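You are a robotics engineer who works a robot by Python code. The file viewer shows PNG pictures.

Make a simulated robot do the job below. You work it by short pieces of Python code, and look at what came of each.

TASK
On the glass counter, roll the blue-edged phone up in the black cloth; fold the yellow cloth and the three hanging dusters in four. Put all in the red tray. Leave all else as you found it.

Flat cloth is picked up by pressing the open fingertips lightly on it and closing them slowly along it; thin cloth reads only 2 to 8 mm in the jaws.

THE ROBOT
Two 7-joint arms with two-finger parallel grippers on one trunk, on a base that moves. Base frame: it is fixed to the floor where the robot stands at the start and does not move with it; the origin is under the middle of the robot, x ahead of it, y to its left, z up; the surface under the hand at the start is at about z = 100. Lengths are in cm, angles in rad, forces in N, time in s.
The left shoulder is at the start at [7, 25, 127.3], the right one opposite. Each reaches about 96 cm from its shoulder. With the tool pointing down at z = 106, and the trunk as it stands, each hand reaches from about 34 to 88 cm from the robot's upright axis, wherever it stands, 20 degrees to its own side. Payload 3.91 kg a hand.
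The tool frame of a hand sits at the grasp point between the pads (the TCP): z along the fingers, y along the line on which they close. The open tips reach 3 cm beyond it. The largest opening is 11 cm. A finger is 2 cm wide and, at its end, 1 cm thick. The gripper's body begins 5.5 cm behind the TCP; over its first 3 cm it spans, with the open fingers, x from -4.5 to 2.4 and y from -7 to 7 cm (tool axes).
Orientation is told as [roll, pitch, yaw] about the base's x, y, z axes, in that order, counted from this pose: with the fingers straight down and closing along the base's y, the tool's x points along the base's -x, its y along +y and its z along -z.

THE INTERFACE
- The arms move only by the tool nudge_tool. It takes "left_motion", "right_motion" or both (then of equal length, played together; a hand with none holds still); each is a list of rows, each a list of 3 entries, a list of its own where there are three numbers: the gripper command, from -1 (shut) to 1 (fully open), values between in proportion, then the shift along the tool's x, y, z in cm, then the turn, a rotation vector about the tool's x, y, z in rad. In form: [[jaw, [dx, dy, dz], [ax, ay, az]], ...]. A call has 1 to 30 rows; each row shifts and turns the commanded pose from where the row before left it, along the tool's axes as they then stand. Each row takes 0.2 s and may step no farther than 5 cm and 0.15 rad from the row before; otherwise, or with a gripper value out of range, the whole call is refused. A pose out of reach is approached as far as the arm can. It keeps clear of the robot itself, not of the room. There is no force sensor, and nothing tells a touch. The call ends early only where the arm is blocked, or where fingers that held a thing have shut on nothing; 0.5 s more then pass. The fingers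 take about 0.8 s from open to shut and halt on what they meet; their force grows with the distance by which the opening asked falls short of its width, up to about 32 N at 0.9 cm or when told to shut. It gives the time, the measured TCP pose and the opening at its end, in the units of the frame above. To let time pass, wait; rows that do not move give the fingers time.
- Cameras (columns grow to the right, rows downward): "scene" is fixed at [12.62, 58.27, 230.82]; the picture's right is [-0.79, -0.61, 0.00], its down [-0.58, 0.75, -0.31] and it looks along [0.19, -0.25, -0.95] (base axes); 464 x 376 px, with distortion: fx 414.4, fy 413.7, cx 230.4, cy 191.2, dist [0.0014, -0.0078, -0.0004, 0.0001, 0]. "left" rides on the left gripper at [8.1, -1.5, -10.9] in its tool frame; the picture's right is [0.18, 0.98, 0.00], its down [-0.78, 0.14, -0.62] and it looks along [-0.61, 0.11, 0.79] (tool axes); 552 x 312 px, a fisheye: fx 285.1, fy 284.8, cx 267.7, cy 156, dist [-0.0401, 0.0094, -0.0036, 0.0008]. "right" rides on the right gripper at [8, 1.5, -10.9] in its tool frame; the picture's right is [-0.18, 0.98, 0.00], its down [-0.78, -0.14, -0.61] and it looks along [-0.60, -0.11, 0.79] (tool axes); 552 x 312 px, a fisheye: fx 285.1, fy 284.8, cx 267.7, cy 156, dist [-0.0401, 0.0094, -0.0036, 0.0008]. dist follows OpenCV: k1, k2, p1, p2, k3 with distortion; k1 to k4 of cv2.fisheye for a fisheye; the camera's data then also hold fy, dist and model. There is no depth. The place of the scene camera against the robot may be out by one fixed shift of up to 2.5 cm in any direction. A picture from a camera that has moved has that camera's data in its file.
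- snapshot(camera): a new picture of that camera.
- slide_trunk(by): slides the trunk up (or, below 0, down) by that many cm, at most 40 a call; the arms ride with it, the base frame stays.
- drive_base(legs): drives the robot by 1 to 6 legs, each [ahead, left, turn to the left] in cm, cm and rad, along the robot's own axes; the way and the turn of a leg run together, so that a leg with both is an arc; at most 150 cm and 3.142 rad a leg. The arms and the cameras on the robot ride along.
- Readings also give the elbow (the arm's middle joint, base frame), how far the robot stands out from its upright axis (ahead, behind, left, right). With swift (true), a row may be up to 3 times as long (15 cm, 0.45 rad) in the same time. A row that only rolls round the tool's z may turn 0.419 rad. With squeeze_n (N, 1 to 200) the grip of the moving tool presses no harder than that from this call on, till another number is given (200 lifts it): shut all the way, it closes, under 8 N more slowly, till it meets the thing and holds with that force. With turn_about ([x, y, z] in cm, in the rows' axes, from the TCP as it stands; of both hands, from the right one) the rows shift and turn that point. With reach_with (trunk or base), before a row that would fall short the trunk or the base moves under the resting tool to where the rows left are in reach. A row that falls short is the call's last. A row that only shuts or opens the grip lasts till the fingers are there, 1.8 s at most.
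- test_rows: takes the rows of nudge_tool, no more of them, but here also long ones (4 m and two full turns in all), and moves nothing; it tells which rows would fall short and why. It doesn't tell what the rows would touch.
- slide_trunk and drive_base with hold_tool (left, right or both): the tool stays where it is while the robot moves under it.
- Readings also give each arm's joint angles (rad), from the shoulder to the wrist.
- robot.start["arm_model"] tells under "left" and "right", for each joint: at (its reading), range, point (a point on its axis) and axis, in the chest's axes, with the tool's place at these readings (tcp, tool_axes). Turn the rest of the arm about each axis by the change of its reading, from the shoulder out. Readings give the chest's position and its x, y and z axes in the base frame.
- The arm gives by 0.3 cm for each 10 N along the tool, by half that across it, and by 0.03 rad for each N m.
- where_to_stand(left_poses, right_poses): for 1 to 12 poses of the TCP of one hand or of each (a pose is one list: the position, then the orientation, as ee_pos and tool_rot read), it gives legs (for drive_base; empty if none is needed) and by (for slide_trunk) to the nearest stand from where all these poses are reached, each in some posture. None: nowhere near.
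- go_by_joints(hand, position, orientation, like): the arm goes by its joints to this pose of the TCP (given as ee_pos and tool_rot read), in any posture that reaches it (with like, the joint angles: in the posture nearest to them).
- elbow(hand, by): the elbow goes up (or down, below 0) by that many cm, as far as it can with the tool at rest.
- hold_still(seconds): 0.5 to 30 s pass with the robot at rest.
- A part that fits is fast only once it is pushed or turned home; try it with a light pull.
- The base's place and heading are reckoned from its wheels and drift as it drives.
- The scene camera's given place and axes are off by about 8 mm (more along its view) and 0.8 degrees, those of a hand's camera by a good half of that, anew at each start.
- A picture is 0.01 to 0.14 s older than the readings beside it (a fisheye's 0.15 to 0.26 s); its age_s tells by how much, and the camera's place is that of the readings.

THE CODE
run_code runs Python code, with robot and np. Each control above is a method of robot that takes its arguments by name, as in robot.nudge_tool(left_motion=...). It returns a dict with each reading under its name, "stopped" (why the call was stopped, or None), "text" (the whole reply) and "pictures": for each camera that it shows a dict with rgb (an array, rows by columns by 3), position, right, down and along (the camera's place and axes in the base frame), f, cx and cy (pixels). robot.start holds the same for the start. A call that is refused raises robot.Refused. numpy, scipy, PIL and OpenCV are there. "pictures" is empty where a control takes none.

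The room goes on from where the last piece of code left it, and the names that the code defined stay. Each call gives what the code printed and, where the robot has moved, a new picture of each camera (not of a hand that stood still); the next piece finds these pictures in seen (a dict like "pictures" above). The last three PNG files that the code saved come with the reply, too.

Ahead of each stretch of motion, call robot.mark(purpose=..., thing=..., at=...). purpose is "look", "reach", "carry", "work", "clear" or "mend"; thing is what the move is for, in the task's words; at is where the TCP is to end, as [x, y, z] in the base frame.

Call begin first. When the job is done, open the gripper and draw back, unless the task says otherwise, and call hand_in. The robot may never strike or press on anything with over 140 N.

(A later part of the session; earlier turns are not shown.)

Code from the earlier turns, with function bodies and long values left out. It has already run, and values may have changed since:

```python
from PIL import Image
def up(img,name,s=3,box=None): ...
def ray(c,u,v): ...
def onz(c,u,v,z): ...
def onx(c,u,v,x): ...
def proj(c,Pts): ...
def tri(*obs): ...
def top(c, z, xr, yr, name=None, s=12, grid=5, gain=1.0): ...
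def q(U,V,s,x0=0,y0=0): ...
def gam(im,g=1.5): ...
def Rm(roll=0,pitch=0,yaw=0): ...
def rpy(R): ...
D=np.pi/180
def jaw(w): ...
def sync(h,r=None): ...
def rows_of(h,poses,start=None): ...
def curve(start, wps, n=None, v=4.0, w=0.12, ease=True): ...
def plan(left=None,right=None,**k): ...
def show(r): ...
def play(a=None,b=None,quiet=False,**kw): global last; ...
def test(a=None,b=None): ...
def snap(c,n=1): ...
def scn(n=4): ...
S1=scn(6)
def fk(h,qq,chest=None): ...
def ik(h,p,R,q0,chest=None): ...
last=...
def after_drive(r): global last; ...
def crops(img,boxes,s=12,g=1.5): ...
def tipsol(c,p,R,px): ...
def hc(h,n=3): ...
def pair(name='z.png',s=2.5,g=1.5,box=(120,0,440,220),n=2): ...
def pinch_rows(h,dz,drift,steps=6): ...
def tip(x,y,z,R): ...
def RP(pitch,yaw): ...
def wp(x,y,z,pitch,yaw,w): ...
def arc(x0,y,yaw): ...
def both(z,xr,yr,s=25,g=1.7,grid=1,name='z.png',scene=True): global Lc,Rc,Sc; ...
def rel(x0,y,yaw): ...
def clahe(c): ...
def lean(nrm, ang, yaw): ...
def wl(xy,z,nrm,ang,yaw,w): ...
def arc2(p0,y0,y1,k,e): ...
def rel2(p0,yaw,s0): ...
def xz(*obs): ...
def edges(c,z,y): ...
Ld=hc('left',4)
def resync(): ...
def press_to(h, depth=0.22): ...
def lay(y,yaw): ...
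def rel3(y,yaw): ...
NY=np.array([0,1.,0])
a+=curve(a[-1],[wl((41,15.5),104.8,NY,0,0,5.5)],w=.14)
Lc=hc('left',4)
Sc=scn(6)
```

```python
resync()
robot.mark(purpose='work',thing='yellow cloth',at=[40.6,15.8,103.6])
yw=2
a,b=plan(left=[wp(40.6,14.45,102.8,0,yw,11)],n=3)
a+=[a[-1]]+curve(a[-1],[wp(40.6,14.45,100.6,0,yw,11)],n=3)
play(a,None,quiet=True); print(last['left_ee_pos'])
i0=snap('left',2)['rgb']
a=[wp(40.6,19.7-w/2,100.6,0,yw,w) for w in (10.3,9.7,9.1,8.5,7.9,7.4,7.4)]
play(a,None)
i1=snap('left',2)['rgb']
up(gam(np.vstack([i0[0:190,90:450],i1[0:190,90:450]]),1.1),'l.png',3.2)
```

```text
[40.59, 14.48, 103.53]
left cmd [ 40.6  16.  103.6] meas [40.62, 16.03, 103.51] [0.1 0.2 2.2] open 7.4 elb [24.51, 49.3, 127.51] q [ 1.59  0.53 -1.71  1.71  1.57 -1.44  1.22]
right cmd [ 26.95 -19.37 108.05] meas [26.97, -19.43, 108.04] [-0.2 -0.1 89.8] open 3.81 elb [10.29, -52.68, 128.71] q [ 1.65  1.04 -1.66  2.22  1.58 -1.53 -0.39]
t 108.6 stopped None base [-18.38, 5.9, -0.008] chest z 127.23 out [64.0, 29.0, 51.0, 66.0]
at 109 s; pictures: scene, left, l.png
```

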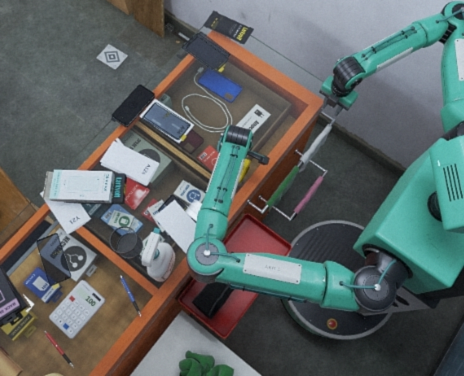

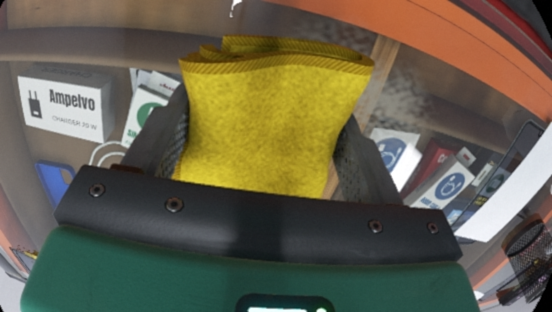

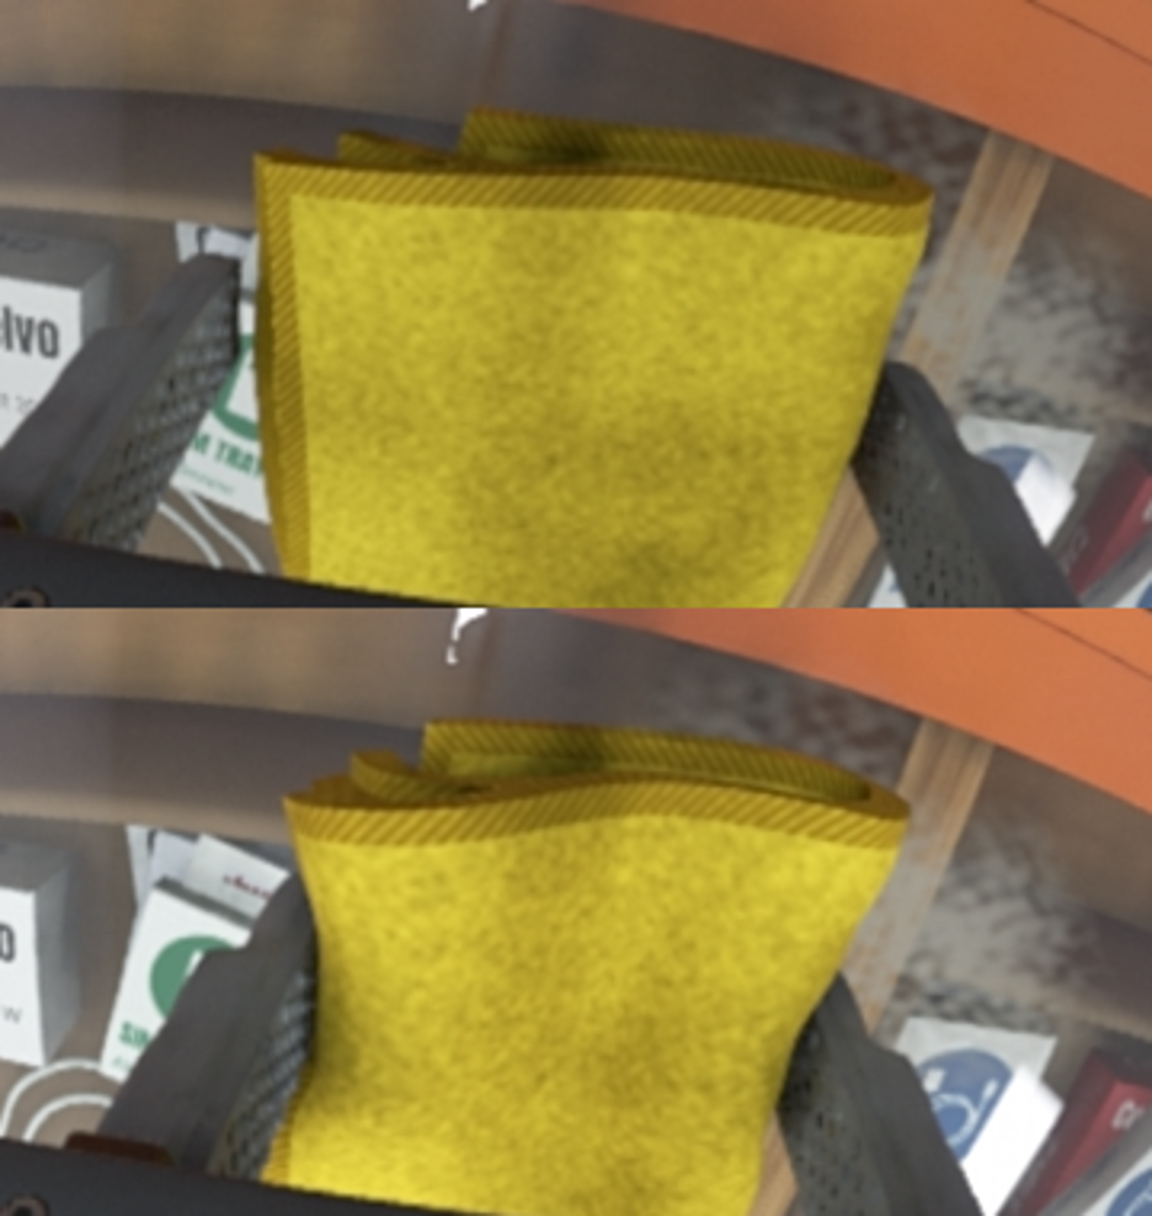

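```python
a=[wp(40.6,12.3+w/2,100.6,0,yw,w) for w in (8.2,9.2,10.2,10.8,10.8)]
play(a,None)
i1=snap('left',3)['rgb']
up(gam(i1[0:190,60:420],1.1),'l.png',3.5)
Lc=hc('left',3);top(Lc,101.3,(33,49),(8,25),'z.png',s=40,grid=1)
```

```text
left cmd [ 40.6  17.7 103.6] meas [40.57, 17.75, 103.56] [ 0.2 -0.2  2.2] open 10.8 elb [23.69, 50.7, 127.6] q [ 1.59  0.57 -1.71  1.73  1.56 -1.44  1.2 ]
right cmd [ 26.95 -19.37 108.05] meas [26.97, -19.41, 108.04] [-0.2 -0.1 89.8] open 3.81 elb [10.29, -52.68, 128.71] q [ 1.65  1.04 -1.66  2.22  1.58 -1.53 -0.39]
t 109.7 stopped None base [-18.38, 5.9, -0.008] chest z 127.23 out [64.0, 29.0, 52.0, 66.0]
at 110 s; pictures: scene, left, l.png, z.png
```

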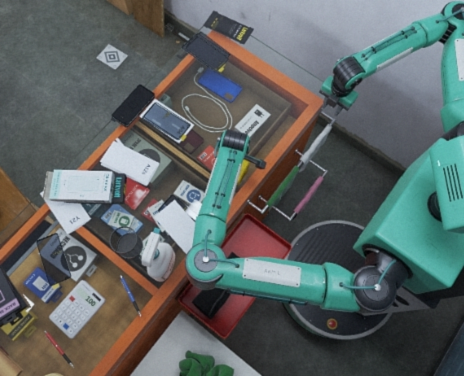

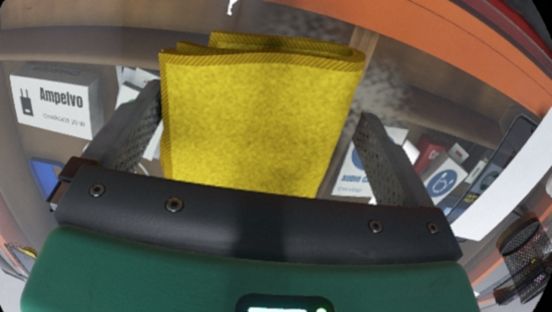

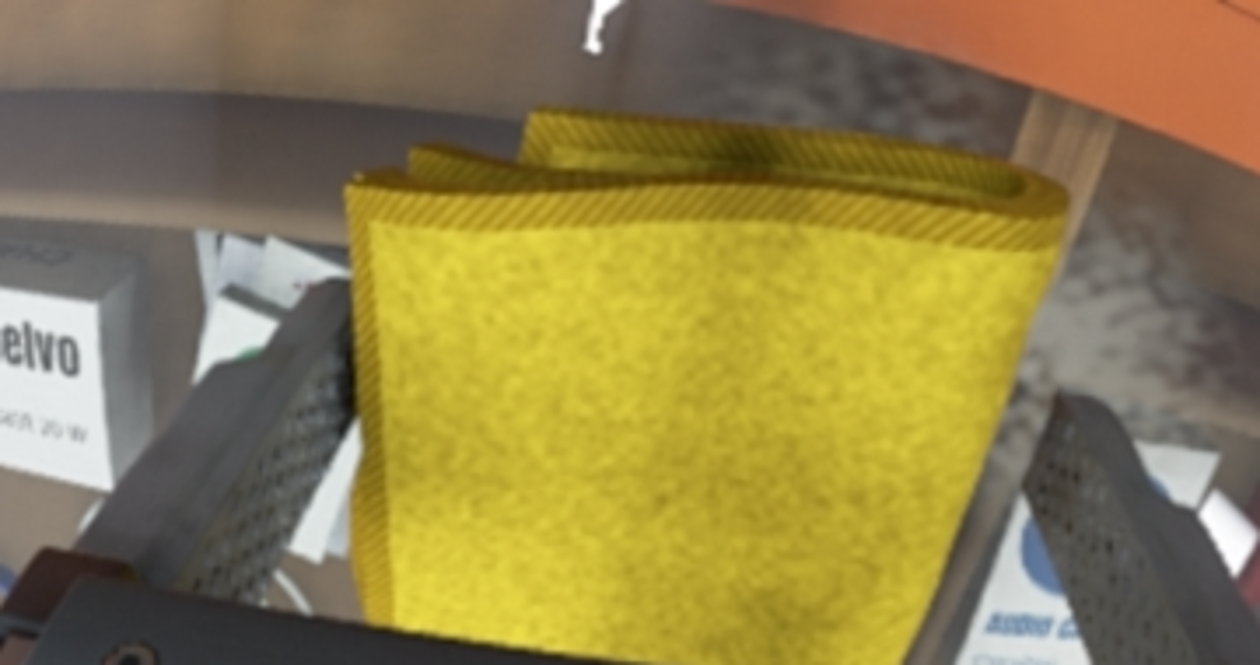

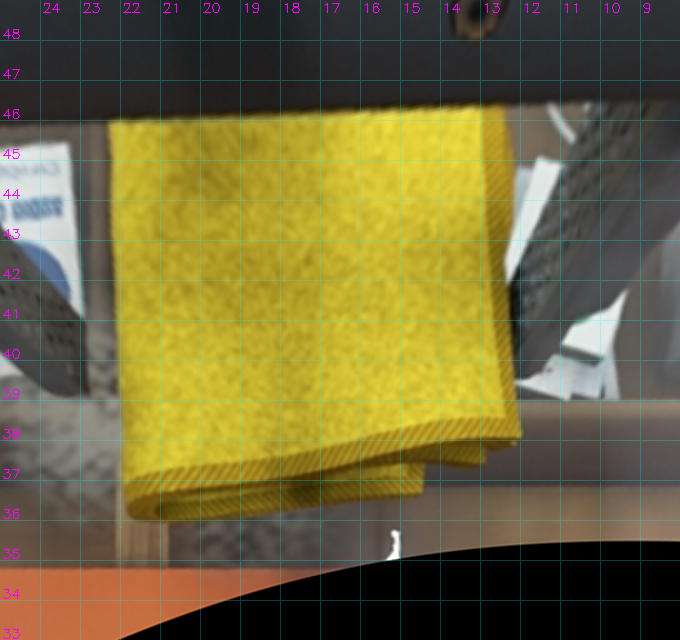

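```python
resync()
robot.mark(purpose='reach',thing='yellow cloth',at=[42,17.8,104.3])
a=[wp(40.6,17.6,101.6,0,2,11),wp(41,17.7,103,0,2,10),wp(41.7,17.8,103.4,0,3,7.3),wp(42,17.8,103.2,0,3,5.4),wp(42,17.8,102.2,0,3,5.4),wp(42,17.8,101.6,0,3,5.4),wp(42,17.8,101.25,0,3,5.4)]
play(a,None)
i0=snap('left',2)['rgb']
play(pinch_rows('left',press_to('left'),[0,0,0],7),None)
i1=snap('left',2)['rgb']
up(gam(np.vstack([i0[0:190,90:450],i1[0:190,90:450]]),1.1),'l.png',3.2)
```

```text
left cmd [ 42.    17.8  104.25] meas [42.01, 17.74, 104.44] [ 0.5 -0.1  3.1] open 5.43 elb [24.11, 50.0, 128.08] q [ 1.6   0.55 -1.7   1.68  1.57 -1.46  1.18]
right cmd [ 26.97 -19.41 108.04] meas [26.93, -19.45, 108.05] [-0.2 -0.1 89.8] open 3.81 elb [10.28, -52.7, 128.91] q [ 1.65  1.04 -1.66  2.22  1.58 -1.52 -0.39]
t 111.5 stopped None base [-18.38, 5.9, -0.008] chest z 127.37 out [65.0, 29.0, 52.0, 66.0]
left cmd [ 42.    17.8  104.22] meas [42.01, 17.78, 104.4] [ 0.5 -0.2  3. ] open 1.35 elb [24.11, 50.1, 128.0] q [ 1.6   0.55 -1.7   1.68  1.57 -1.46  1.18]
right cmd [ 26.97 -19.41 108.04] meas [26.94, -19.41, 108.05] [-0.2 -0.1 89.8] open 3.81 elb [10.28, -52.7, 128.91] q [ 1.65  1.04 -1.66  2.22  1.58 -1.52 -0.39]
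t 114.1 stopped None base [-18.38, 5.9, -0.008] chest z 127.37 out [65.0, 29.0, 52.0, 66.0]
at 114 s; pictures: scene, left, l.png
```

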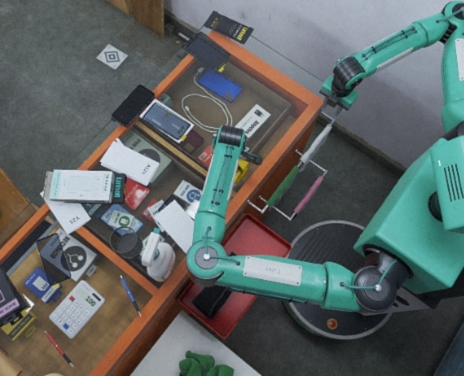

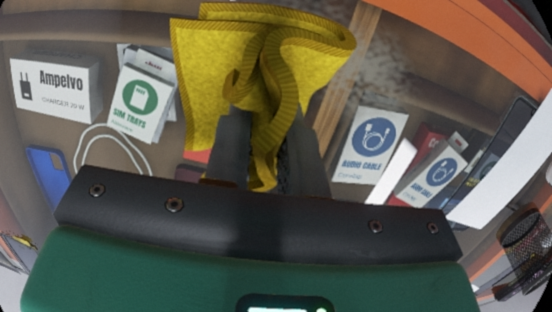

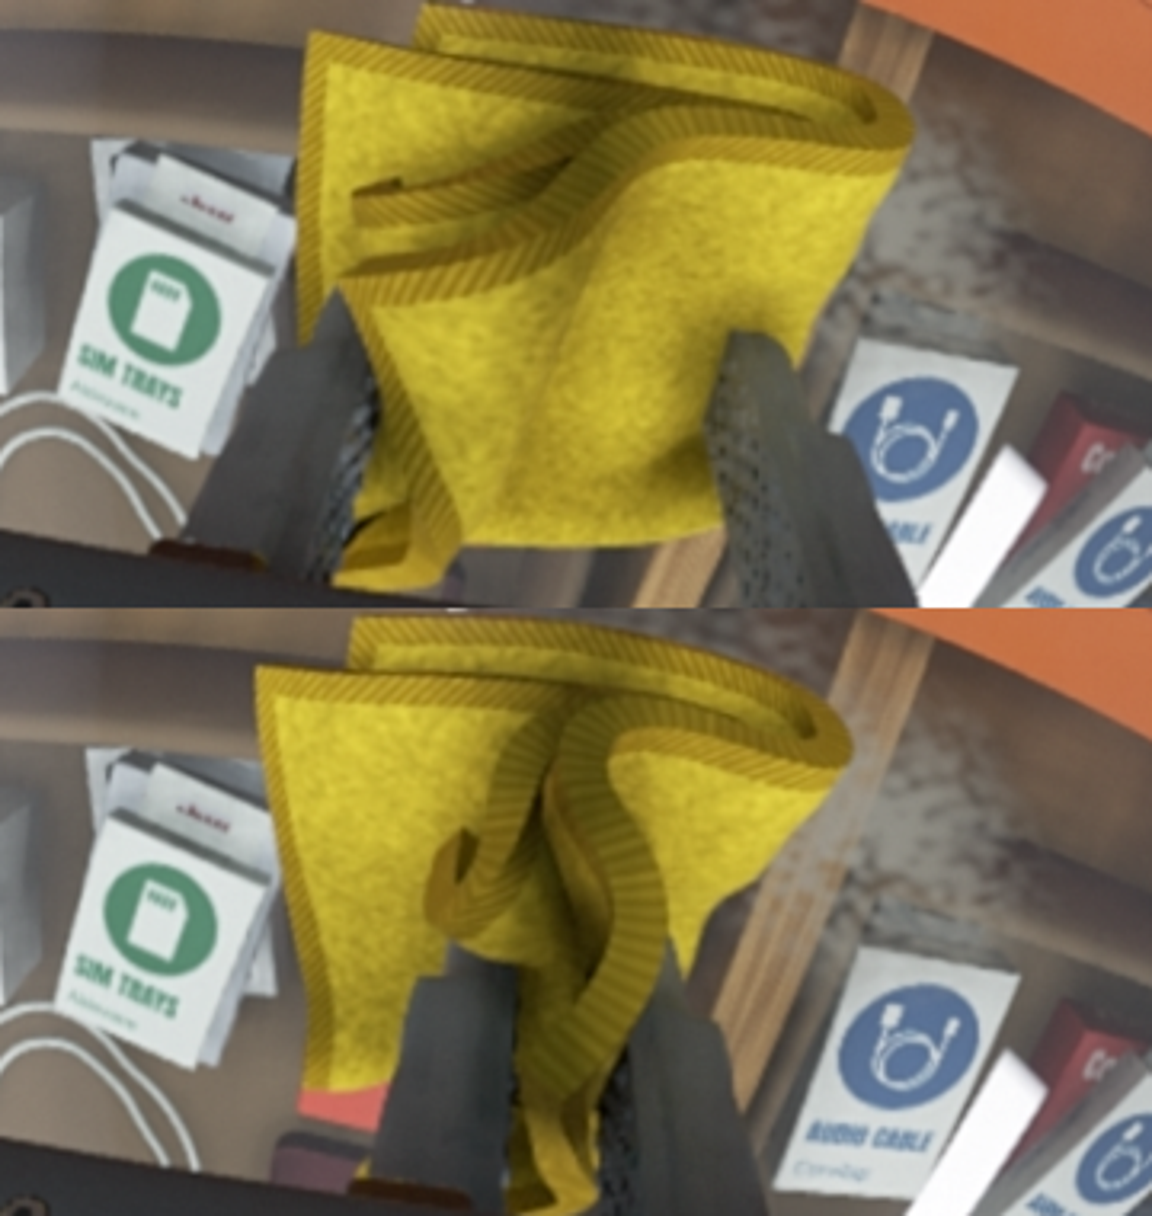

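```python
robot.mark(purpose='mend',thing='yellow cloth',at=[42,18.5,104.3])
a=[wp(42,17.8,101.25,0,3,w) for w in (2.3,3.3,4.3,5.3)]+[wp(42,17.8,101.9,0,3,5.8),wp(42,18.6,102.3,0,3,8),wp(42,19.4,102.3,0,3,10.5),wp(42,19.4,102.3,0,3,10.5)]
play(a,None)
Lc=hc('left',3);top(Lc,101.0,(33,49),(8,26),'z.png',s=40,grid=1)
up(gam(Lc['rgb'][0:200,60:420],1.1),'l.png',3.5)
```

```text
left cmd [ 42.   19.4 105.3] meas [42.02, 19.41, 105.32] [ 0.4 -0.1  2.9] open 10.56 elb [23.28, 51.4, 128.3] q [ 1.6   0.59 -1.69  1.7   1.58 -1.47  1.16]
right cmd [ 26.97 -19.41 108.04] meas [26.98, -19.42, 108.05] [-0.2 -0.1 89.8] open 3.81 elb [10.28, -52.7, 128.91] q [ 1.65  1.04 -1.66  2.22  1.58 -1.52 -0.39]
t 117.1 stopped None base [-18.38, 5.9, -0.008] chest z 127.38 out [65.0, 29.0, 53.0, 66.0]
at 117 s; pictures: scene, left, z.png, l.png
```

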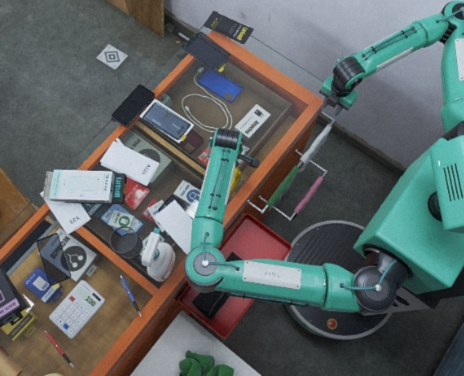

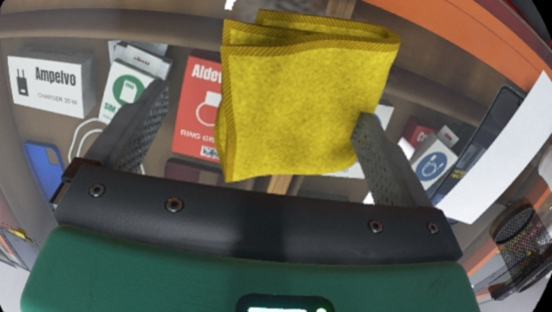

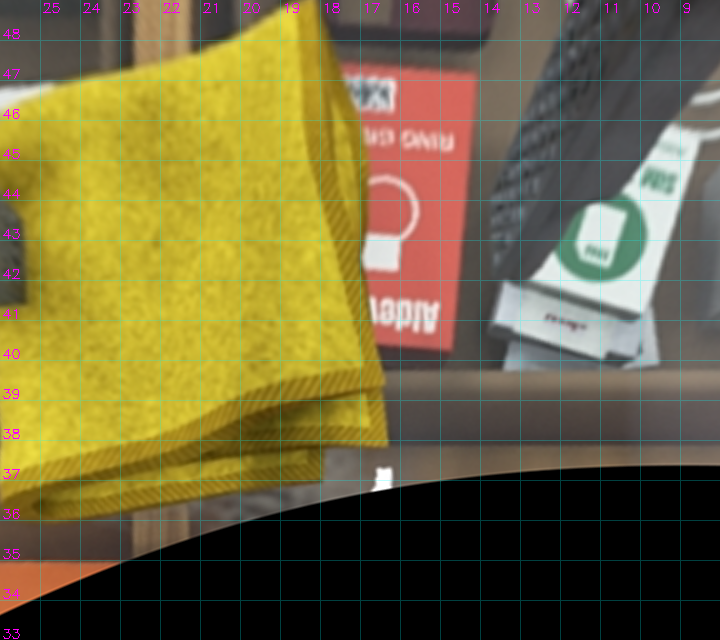

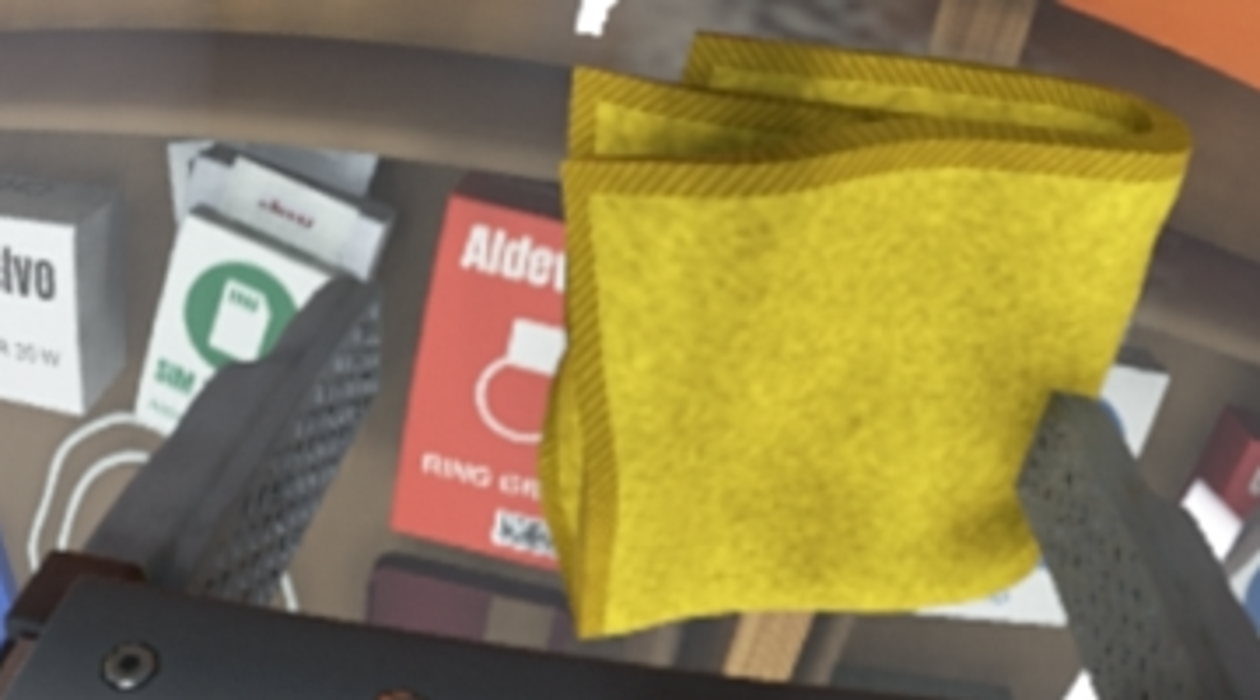

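```python
Lp=Lc
a=[wp(42,19.4,103.5,0,3,10.5),wp(41.3,20,105.3,0,5,9),wp(40.5,21,106,0,6,7),wp(40.5,21,106,0,6,5.6)]
play(a,None)
Lc=hc('left',4)
up(gam(Lc['rgb'][0:200,120:420],1.1),'l.png',4.5)
Image.fromarray(np.hstack([top(c,101.3,(33,51),(13,30),None,s=40,grid=1) for c in (Lp,Lc)])).save('z.png')
up(gam(scn(6)['rgb'],1.1),'s.png',12,(200,140,280,220))
```

```text
left cmd [ 40.5  21.  109. ] meas [40.52, 20.99, 108.99] [ 0.  -0.3  6. ] open 5.64 elb [22.0, 53.31, 130.5] q [ 1.68  0.65 -1.68  1.77  1.64 -1.5   1.22]
right cmd [ 26.97 -19.41 108.04] meas [26.96, -19.39, 108.05] [-0.2  0.  89.8] open 3.81 elb [10.3, -52.71, 129.01] q [ 1.66  1.04 -1.67  2.22  1.58 -1.52 -0.39]
t 118.6 stopped None base [-18.38, 5.9, -0.008] chest z 127.23 out [64.0, 29.0, 55.0, 66.0]
at 119 s; pictures: scene, left, l.png, z.png, s.png
```

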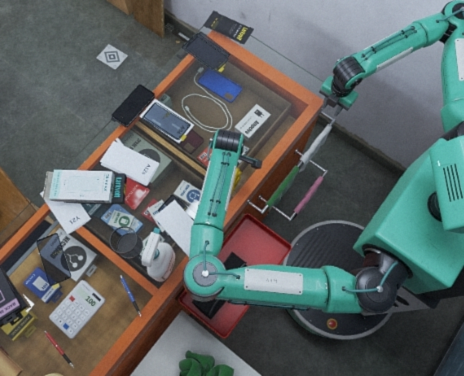

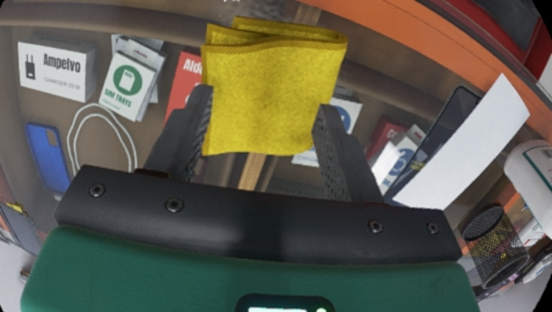

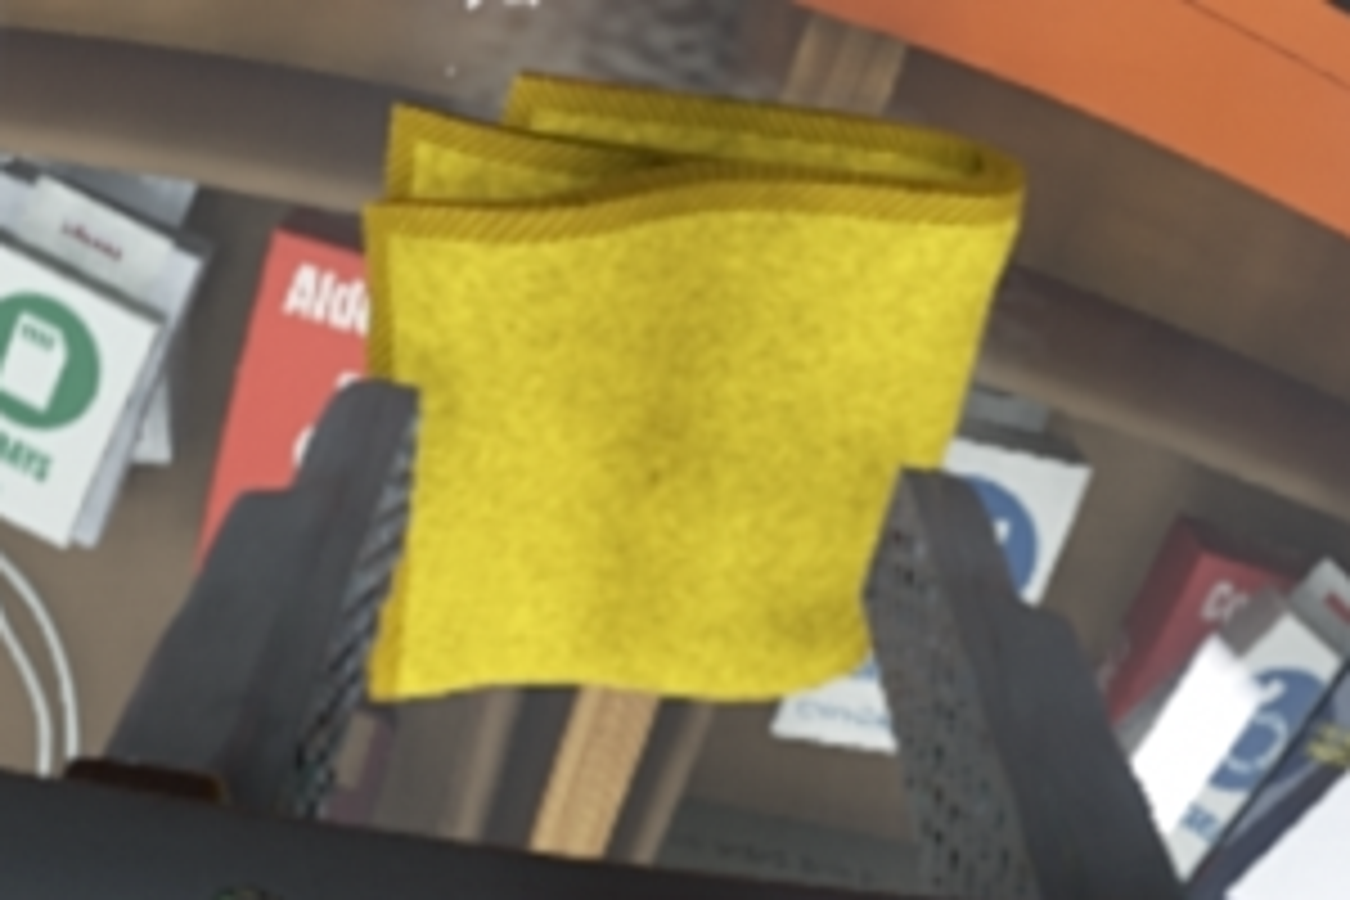

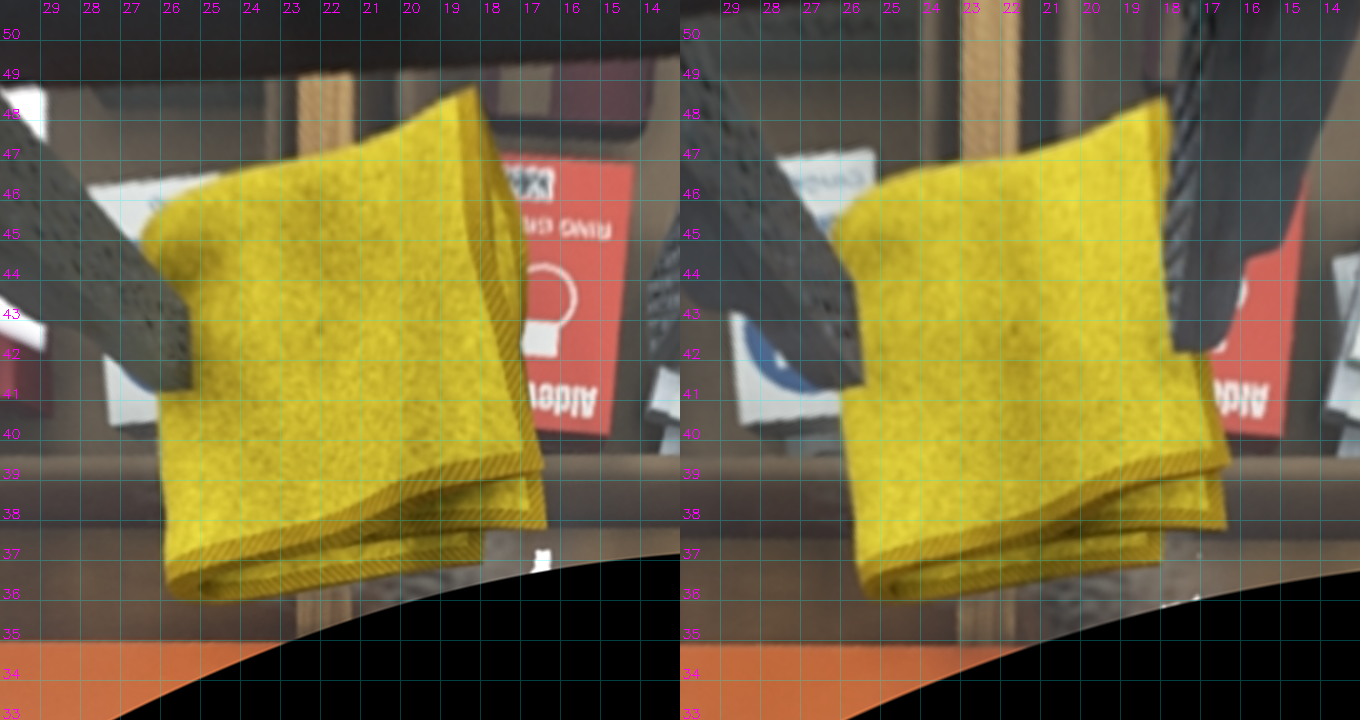

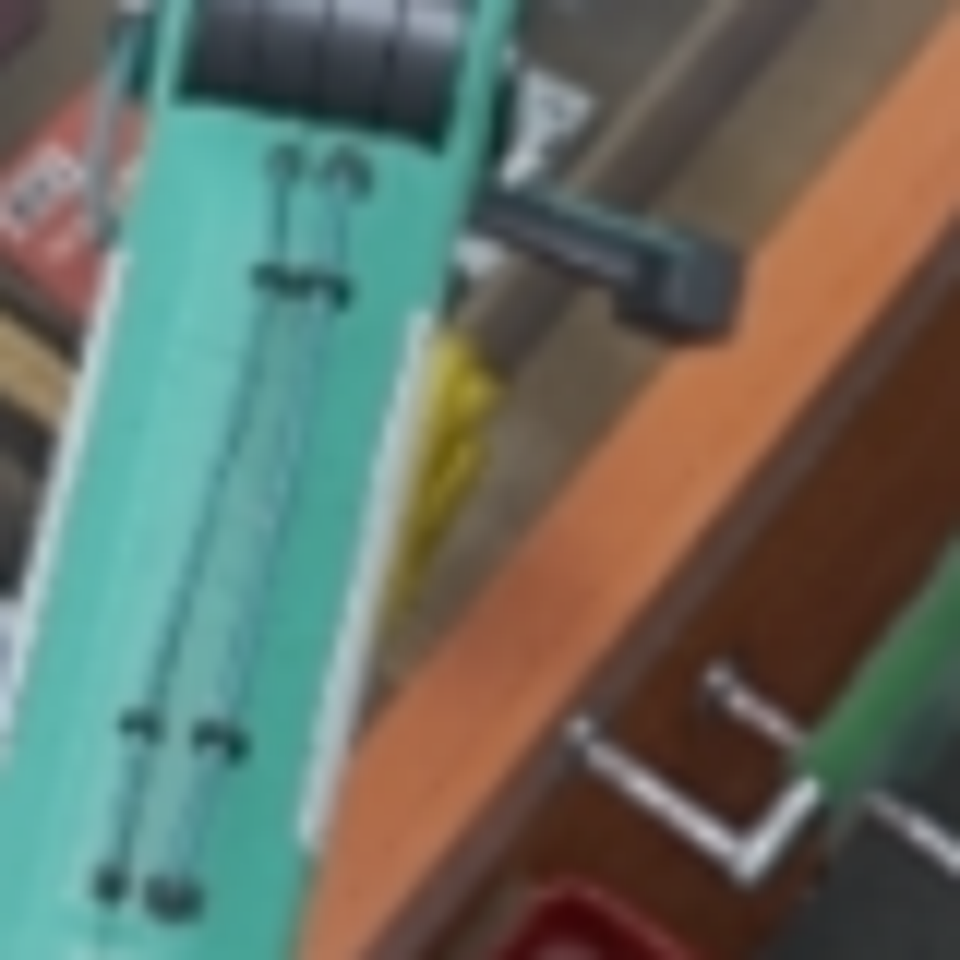

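```python
robot.mark(purpose='look',thing='yellow cloth',at=[42,13,107.5])
a,b=plan(left=[wl((42,15.2),105.2,-NY,32,6,5.6)],w=.13)
test(a,None);play(a,None)
Lc=hc('left',4)
up(gam(Lc['rgb'][0:200,150:450],1.1),'l.png',4.5)
```

```text
every row is in reach
left cmd [ 42.    13.61 107.74] meas [41.92, 13.62, 107.66] [32.  -3.2  5.2] open 5.64 elb [27.91, 36.6, 134.21] q [ 1.77  0.19 -1.92  1.49  1.61 -1.81  1.35]
right cmd [ 26.97 -19.41 108.04] meas [26.97, -19.44, 108.04] [-0.2 -0.1 89.8] open 3.81 elb [10.3, -52.71, 129.01] q [ 1.66  1.04 -1.67  2.22  1.58 -1.52 -0.39]
t 121.0 stopped None base [-18.38, 5.9, -0.008] chest z 127.21 out [65.0, 29.0, 38.0, 66.0]
at 121 s; pictures: scene, left, l.png
```

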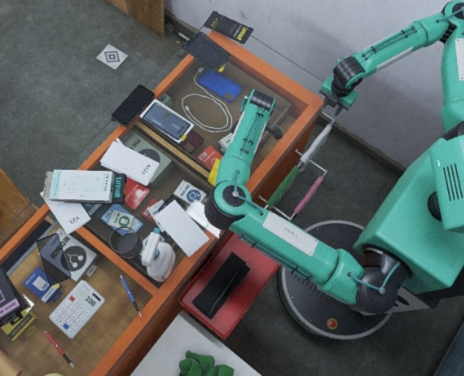

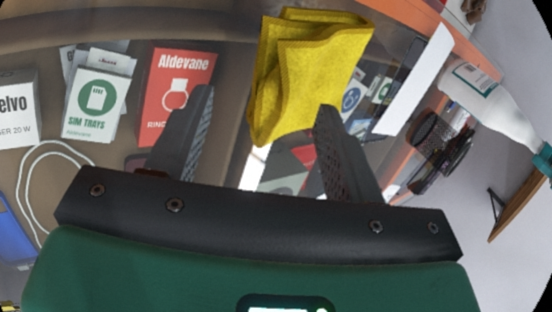

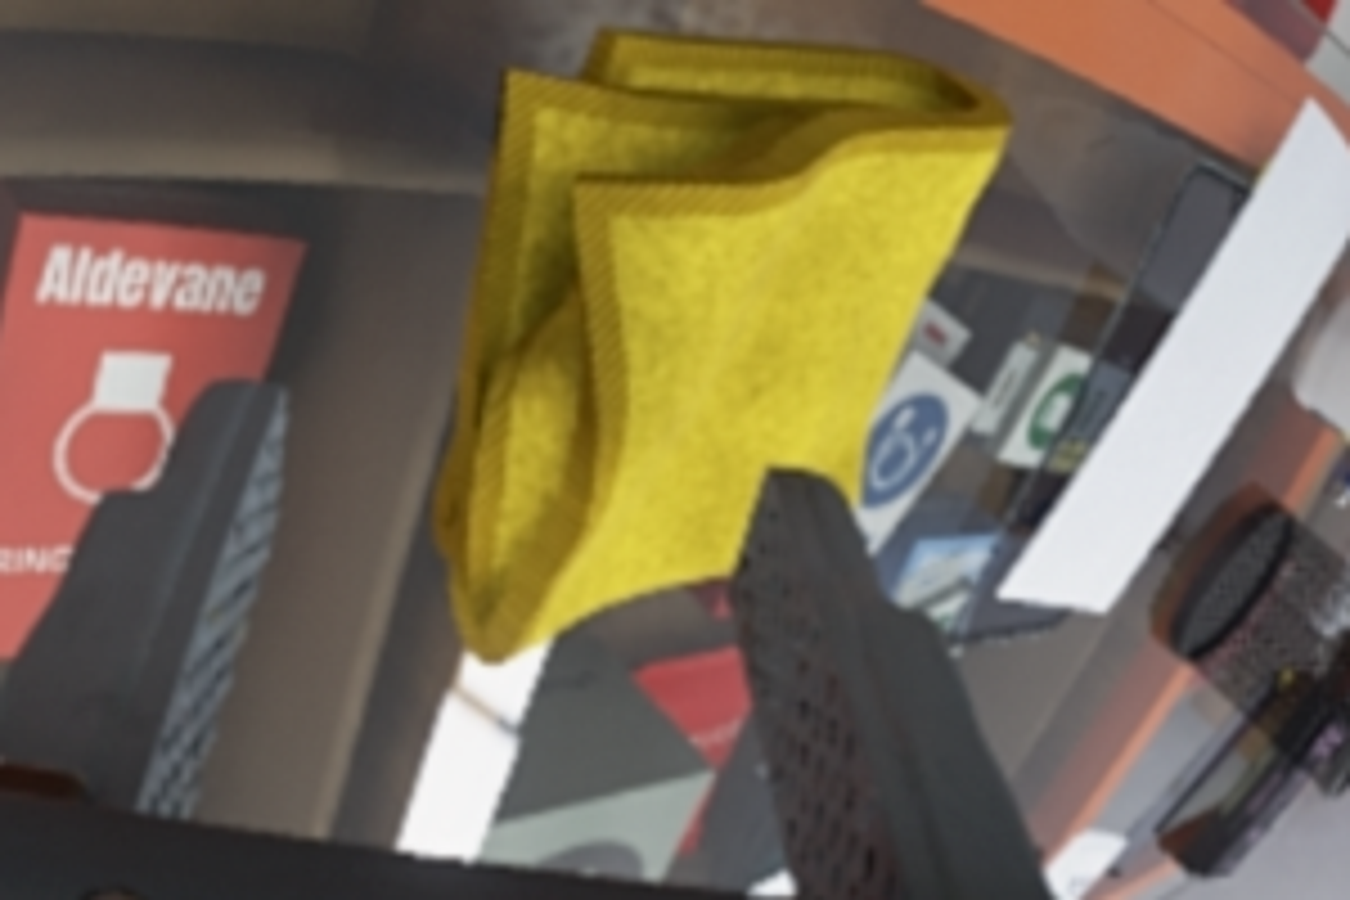

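```python
resync()
robot.mark(purpose='mend',thing='yellow cloth',at=[41.3,25.8,104.1])
def F(w,zi,yo=26.55,x=41.3,an=10,yaw=4): return wl((x,yo-w/2*np.cos(an*D)),zi-w/2*np.sin(an*D),NY,an,yaw,w)
a,b=plan(left=[wl((41.6,21.5),106,-NY,8,5,4.5),F(3.7,104.2)],w=.14)
a+=curve(a[-1],[F(3.7,102.3)],n=2)+[F(3.7,101.6),F(3.7,101.22)]
test(a,None);play(a,None)
up(gam(snap('left',3)['rgb'][0:200,90:420],1.1),'l.png',4)
```

```text
every row is in reach
left cmd [ 41.3   25.25 103.85] meas [41.35, 25.29, 104.09] [-10.    0.3   3.9] open 3.86 elb [18.5, 57.9, 127.7] q [ 1.59  0.79 -1.71  1.76  1.66 -1.29  1.02]
right cmd [ 26.97 -19.44 108.04] meas [26.94, -19.37, 108.05] [-0.2  0.  89.8] open 3.81 elb [10.3, -52.71, 129.09] q [ 1.66  1.04 -1.68  2.22  1.58 -1.52 -0.39]
t 123.6 stopped None base [-18.38, 5.9, -0.008] chest z 127.29 out [65.0, 29.0, 60.0, 66.0]
at 124 s; pictures: scene, left, l.png
```

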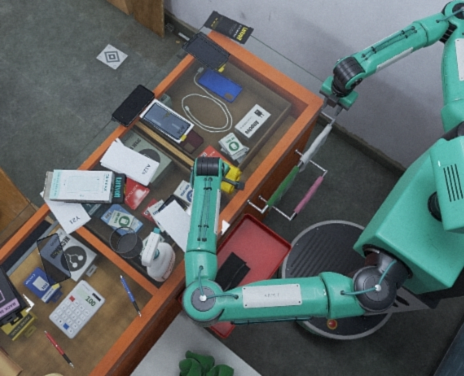

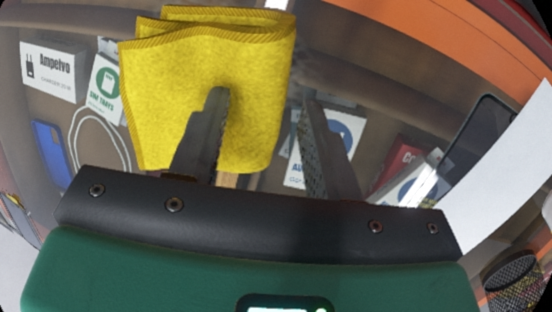

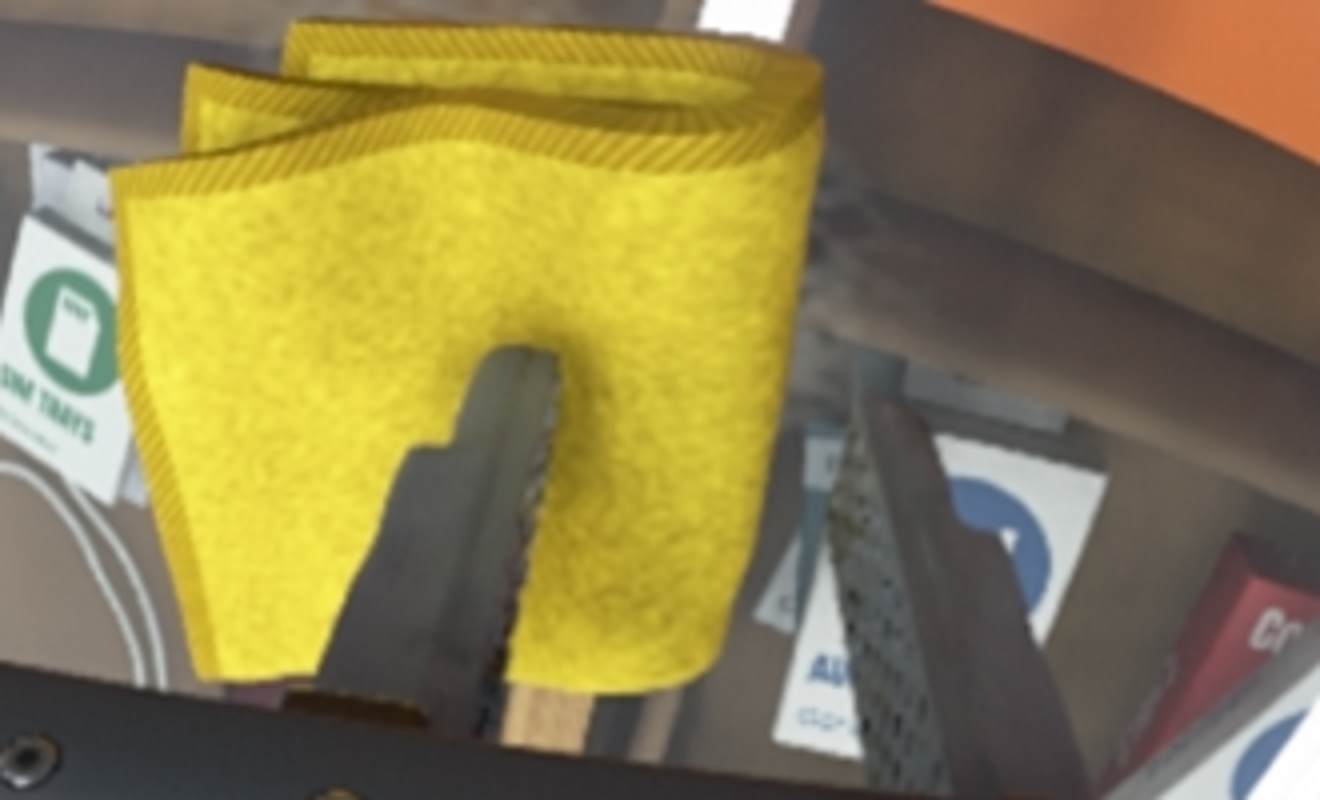

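```python
a=[F(w,101.22) for w in (3.2,2.7,2.2,1.7,1.2)]
p,R,_=a[-1]; a+=[(p,R,0),(p,R,0)]
play(a,None)
i0=snap('left',2)['rgb']
if last['left_opening']>.5:
    a,b=plan(left=[wl((41.2,25.5),104,NY,8,4,0),wl((40,24.5),109.5,NY,0,2,0)],v=2.6)
    play(a,None)
i1=snap('left',3)['rgb']
up(gam(np.vstack([i0[0:190,90:450],i1[0:190,90:450]]),1.1),'l.png',3.2)
```

```text
left cmd [ 41.3   26.48 104.07] meas [41.42, 26.49, 104.4] [-10.1   0.8   3.7] open 0.84 elb [17.99, 58.49, 128.11] q [ 1.61  0.81 -1.73  1.76  1.68 -1.3   0.99]
right cmd [ 26.97 -19.44 108.04] meas [26.95, -19.39, 108.04] [-0.2 -0.1 89.8] open 3.81 elb [10.28, -52.59, 129.0] q [ 1.66  1.04 -1.67  2.22  1.59 -1.52 -0.39]
t 125.3 stopped None base [-18.38, 5.9, -0.008] chest z 127.17 out [65.0, 29.0, 60.0, 66.0]
left cmd [ 40.   24.5 112.5] meas [40.01, 24.55, 112.49] [0.  0.2 2. ] open 0.78 elb [19.7, 55.8, 133.31] q [ 1.78  0.72 -1.72  1.79  1.72 -1.52  1.09]
right cmd [ 26.97 -19.44 108.04] meas [26.97, -19.34, 108.06] [-0.2  0.  89.8] open 3.81 elb [10.33, -52.71, 128.99] q [ 1.66  1.04 -1.67  2.22  1.59 -1.52 -0.39]
t 126.9 stopped None base [-18.38, 5.9, -0.008] chest z 127.12 out [64.0, 29.0, 58.0, 66.0]
at 128 s; pictures: scene, left, l.png
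```

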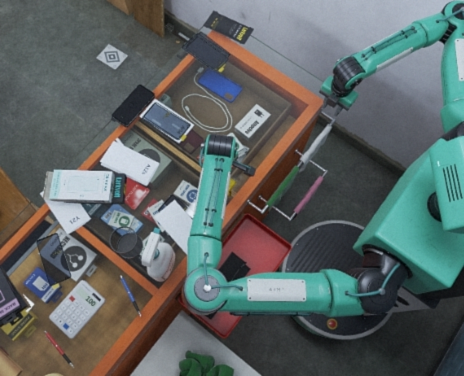

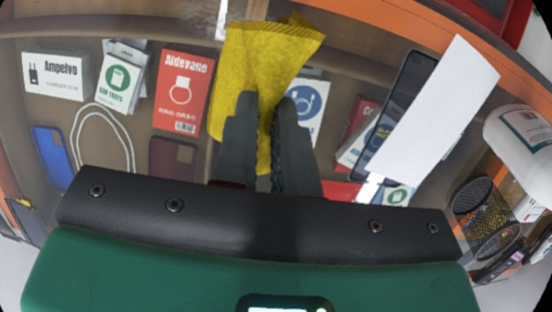

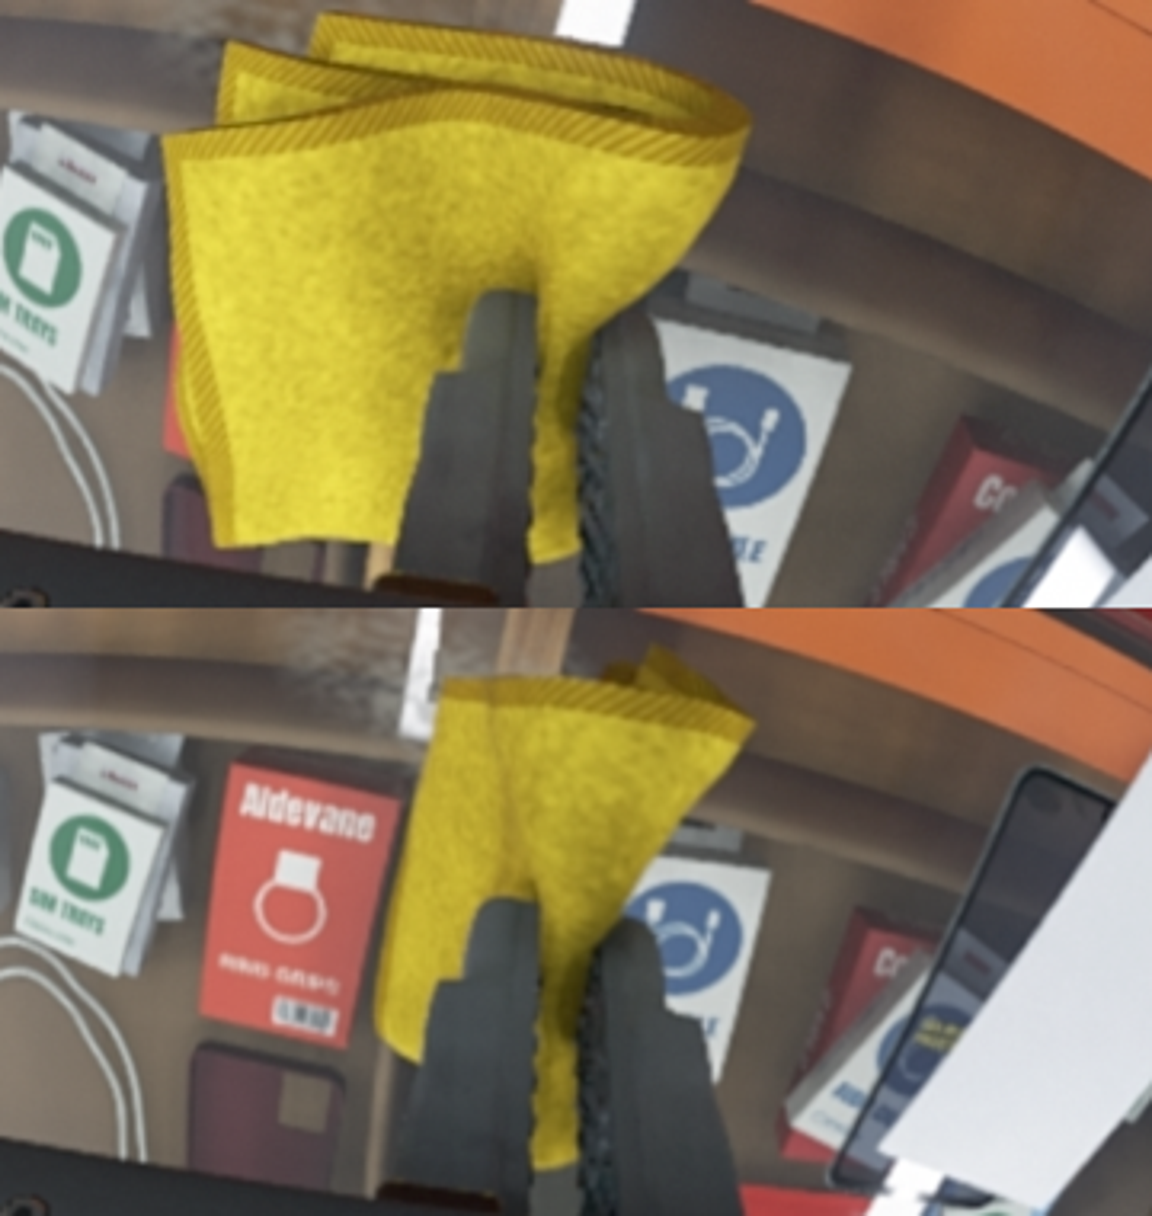

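```python
Sc=scn(6)
top(Sc,87.5,(6,34),(20,64),'s.png',s=25,grid=2,gain=1.5)
top(Ld,87.1,(6,34),(18,42),'l.png',s=25,grid=1,gain=1.2)
try:
    Sy=seen['scene']
except Exception as e: print(e)
# roll corners from the earlier clear scene picture
print([onz(S1,*q(U,V,7,165,105),88).round(1) for U,V in [(472,1030),(597,1147),(190,1380),(320,1498)]])
```

```text
[array([24.9, 37.2, 88. ]), array([16.6, 38. , 88. ]), array([25.3, 58.8, 88. ]), array([17. , 59.2, 88. ])]
at 128 s; pictures: s.png, l.png
```

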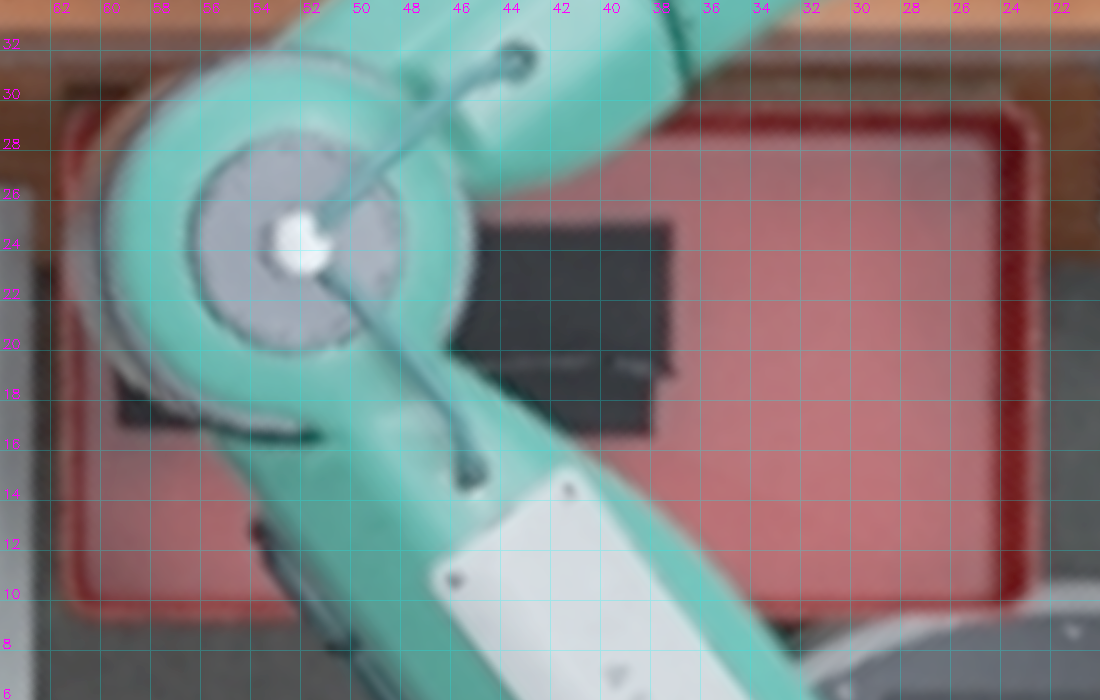

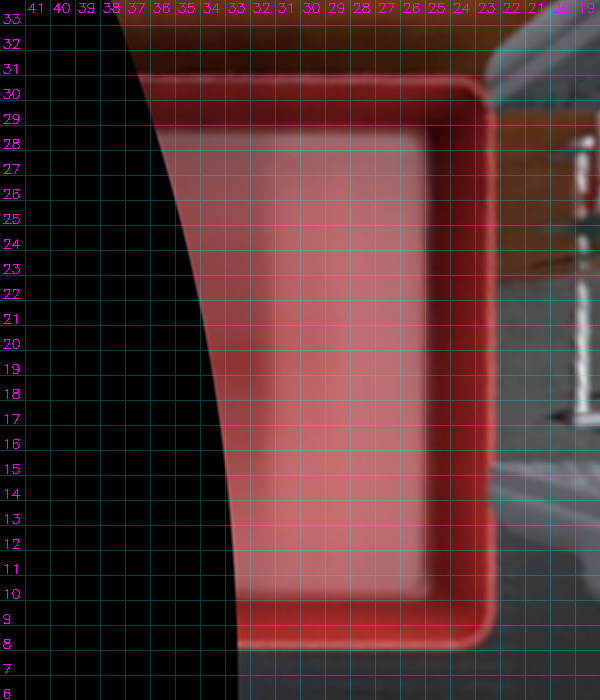

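```python
resync()
robot.mark(purpose='carry',thing='yellow cloth',at=[23,37.6,91.3])
a,b=plan(left=[wl((30,26),110.5,NY,0,0,0),wl((23.3,27.6),105.5,NY,3,0,0),wl((22.9,28),99,NY,11,0,0),wl((22.9,28.2),96,NY,25,0,0),wl((22.9,29.6),93.8,NY,36,0,0),wl((22.9,32.5),91.2,NY,40,0,0),wl((22.9,35.7),89.0,NY,40,0,0)],v=2.8,w=.12)
print(len(a));test(a,None);play(a,None)
up(gam(snap('left',3)['rgb'][0:200,60:420],1.1),'l.png',3.8)
```

```text
17
every row is in reach
left cmd [22.9  37.63 91.3 ] meas [22.99, 37.65, 91.32] [-39.7   0.1  -0.3] open 0.78 elb [-2.68, 70.01, 123.89] q [ 1.23  1.4  -1.81  2.03  2.01 -0.75  0.23]
right cmd [ 26.97 -19.34 108.06] meas [26.97, -19.3, 108.09] [-0.2  0.  89.8] open 3.81 elb [10.4, -52.62, 128.98] q [ 1.66  1.04 -1.68  2.22  1.58 -1.52 -0.4 ]
t 132.1 stopped None base [-18.38, 5.9, -0.008] chest z 127.28 out [51.0, 29.0, 72.0, 65.0]
at 132 s; pictures: scene, left, l.png
```

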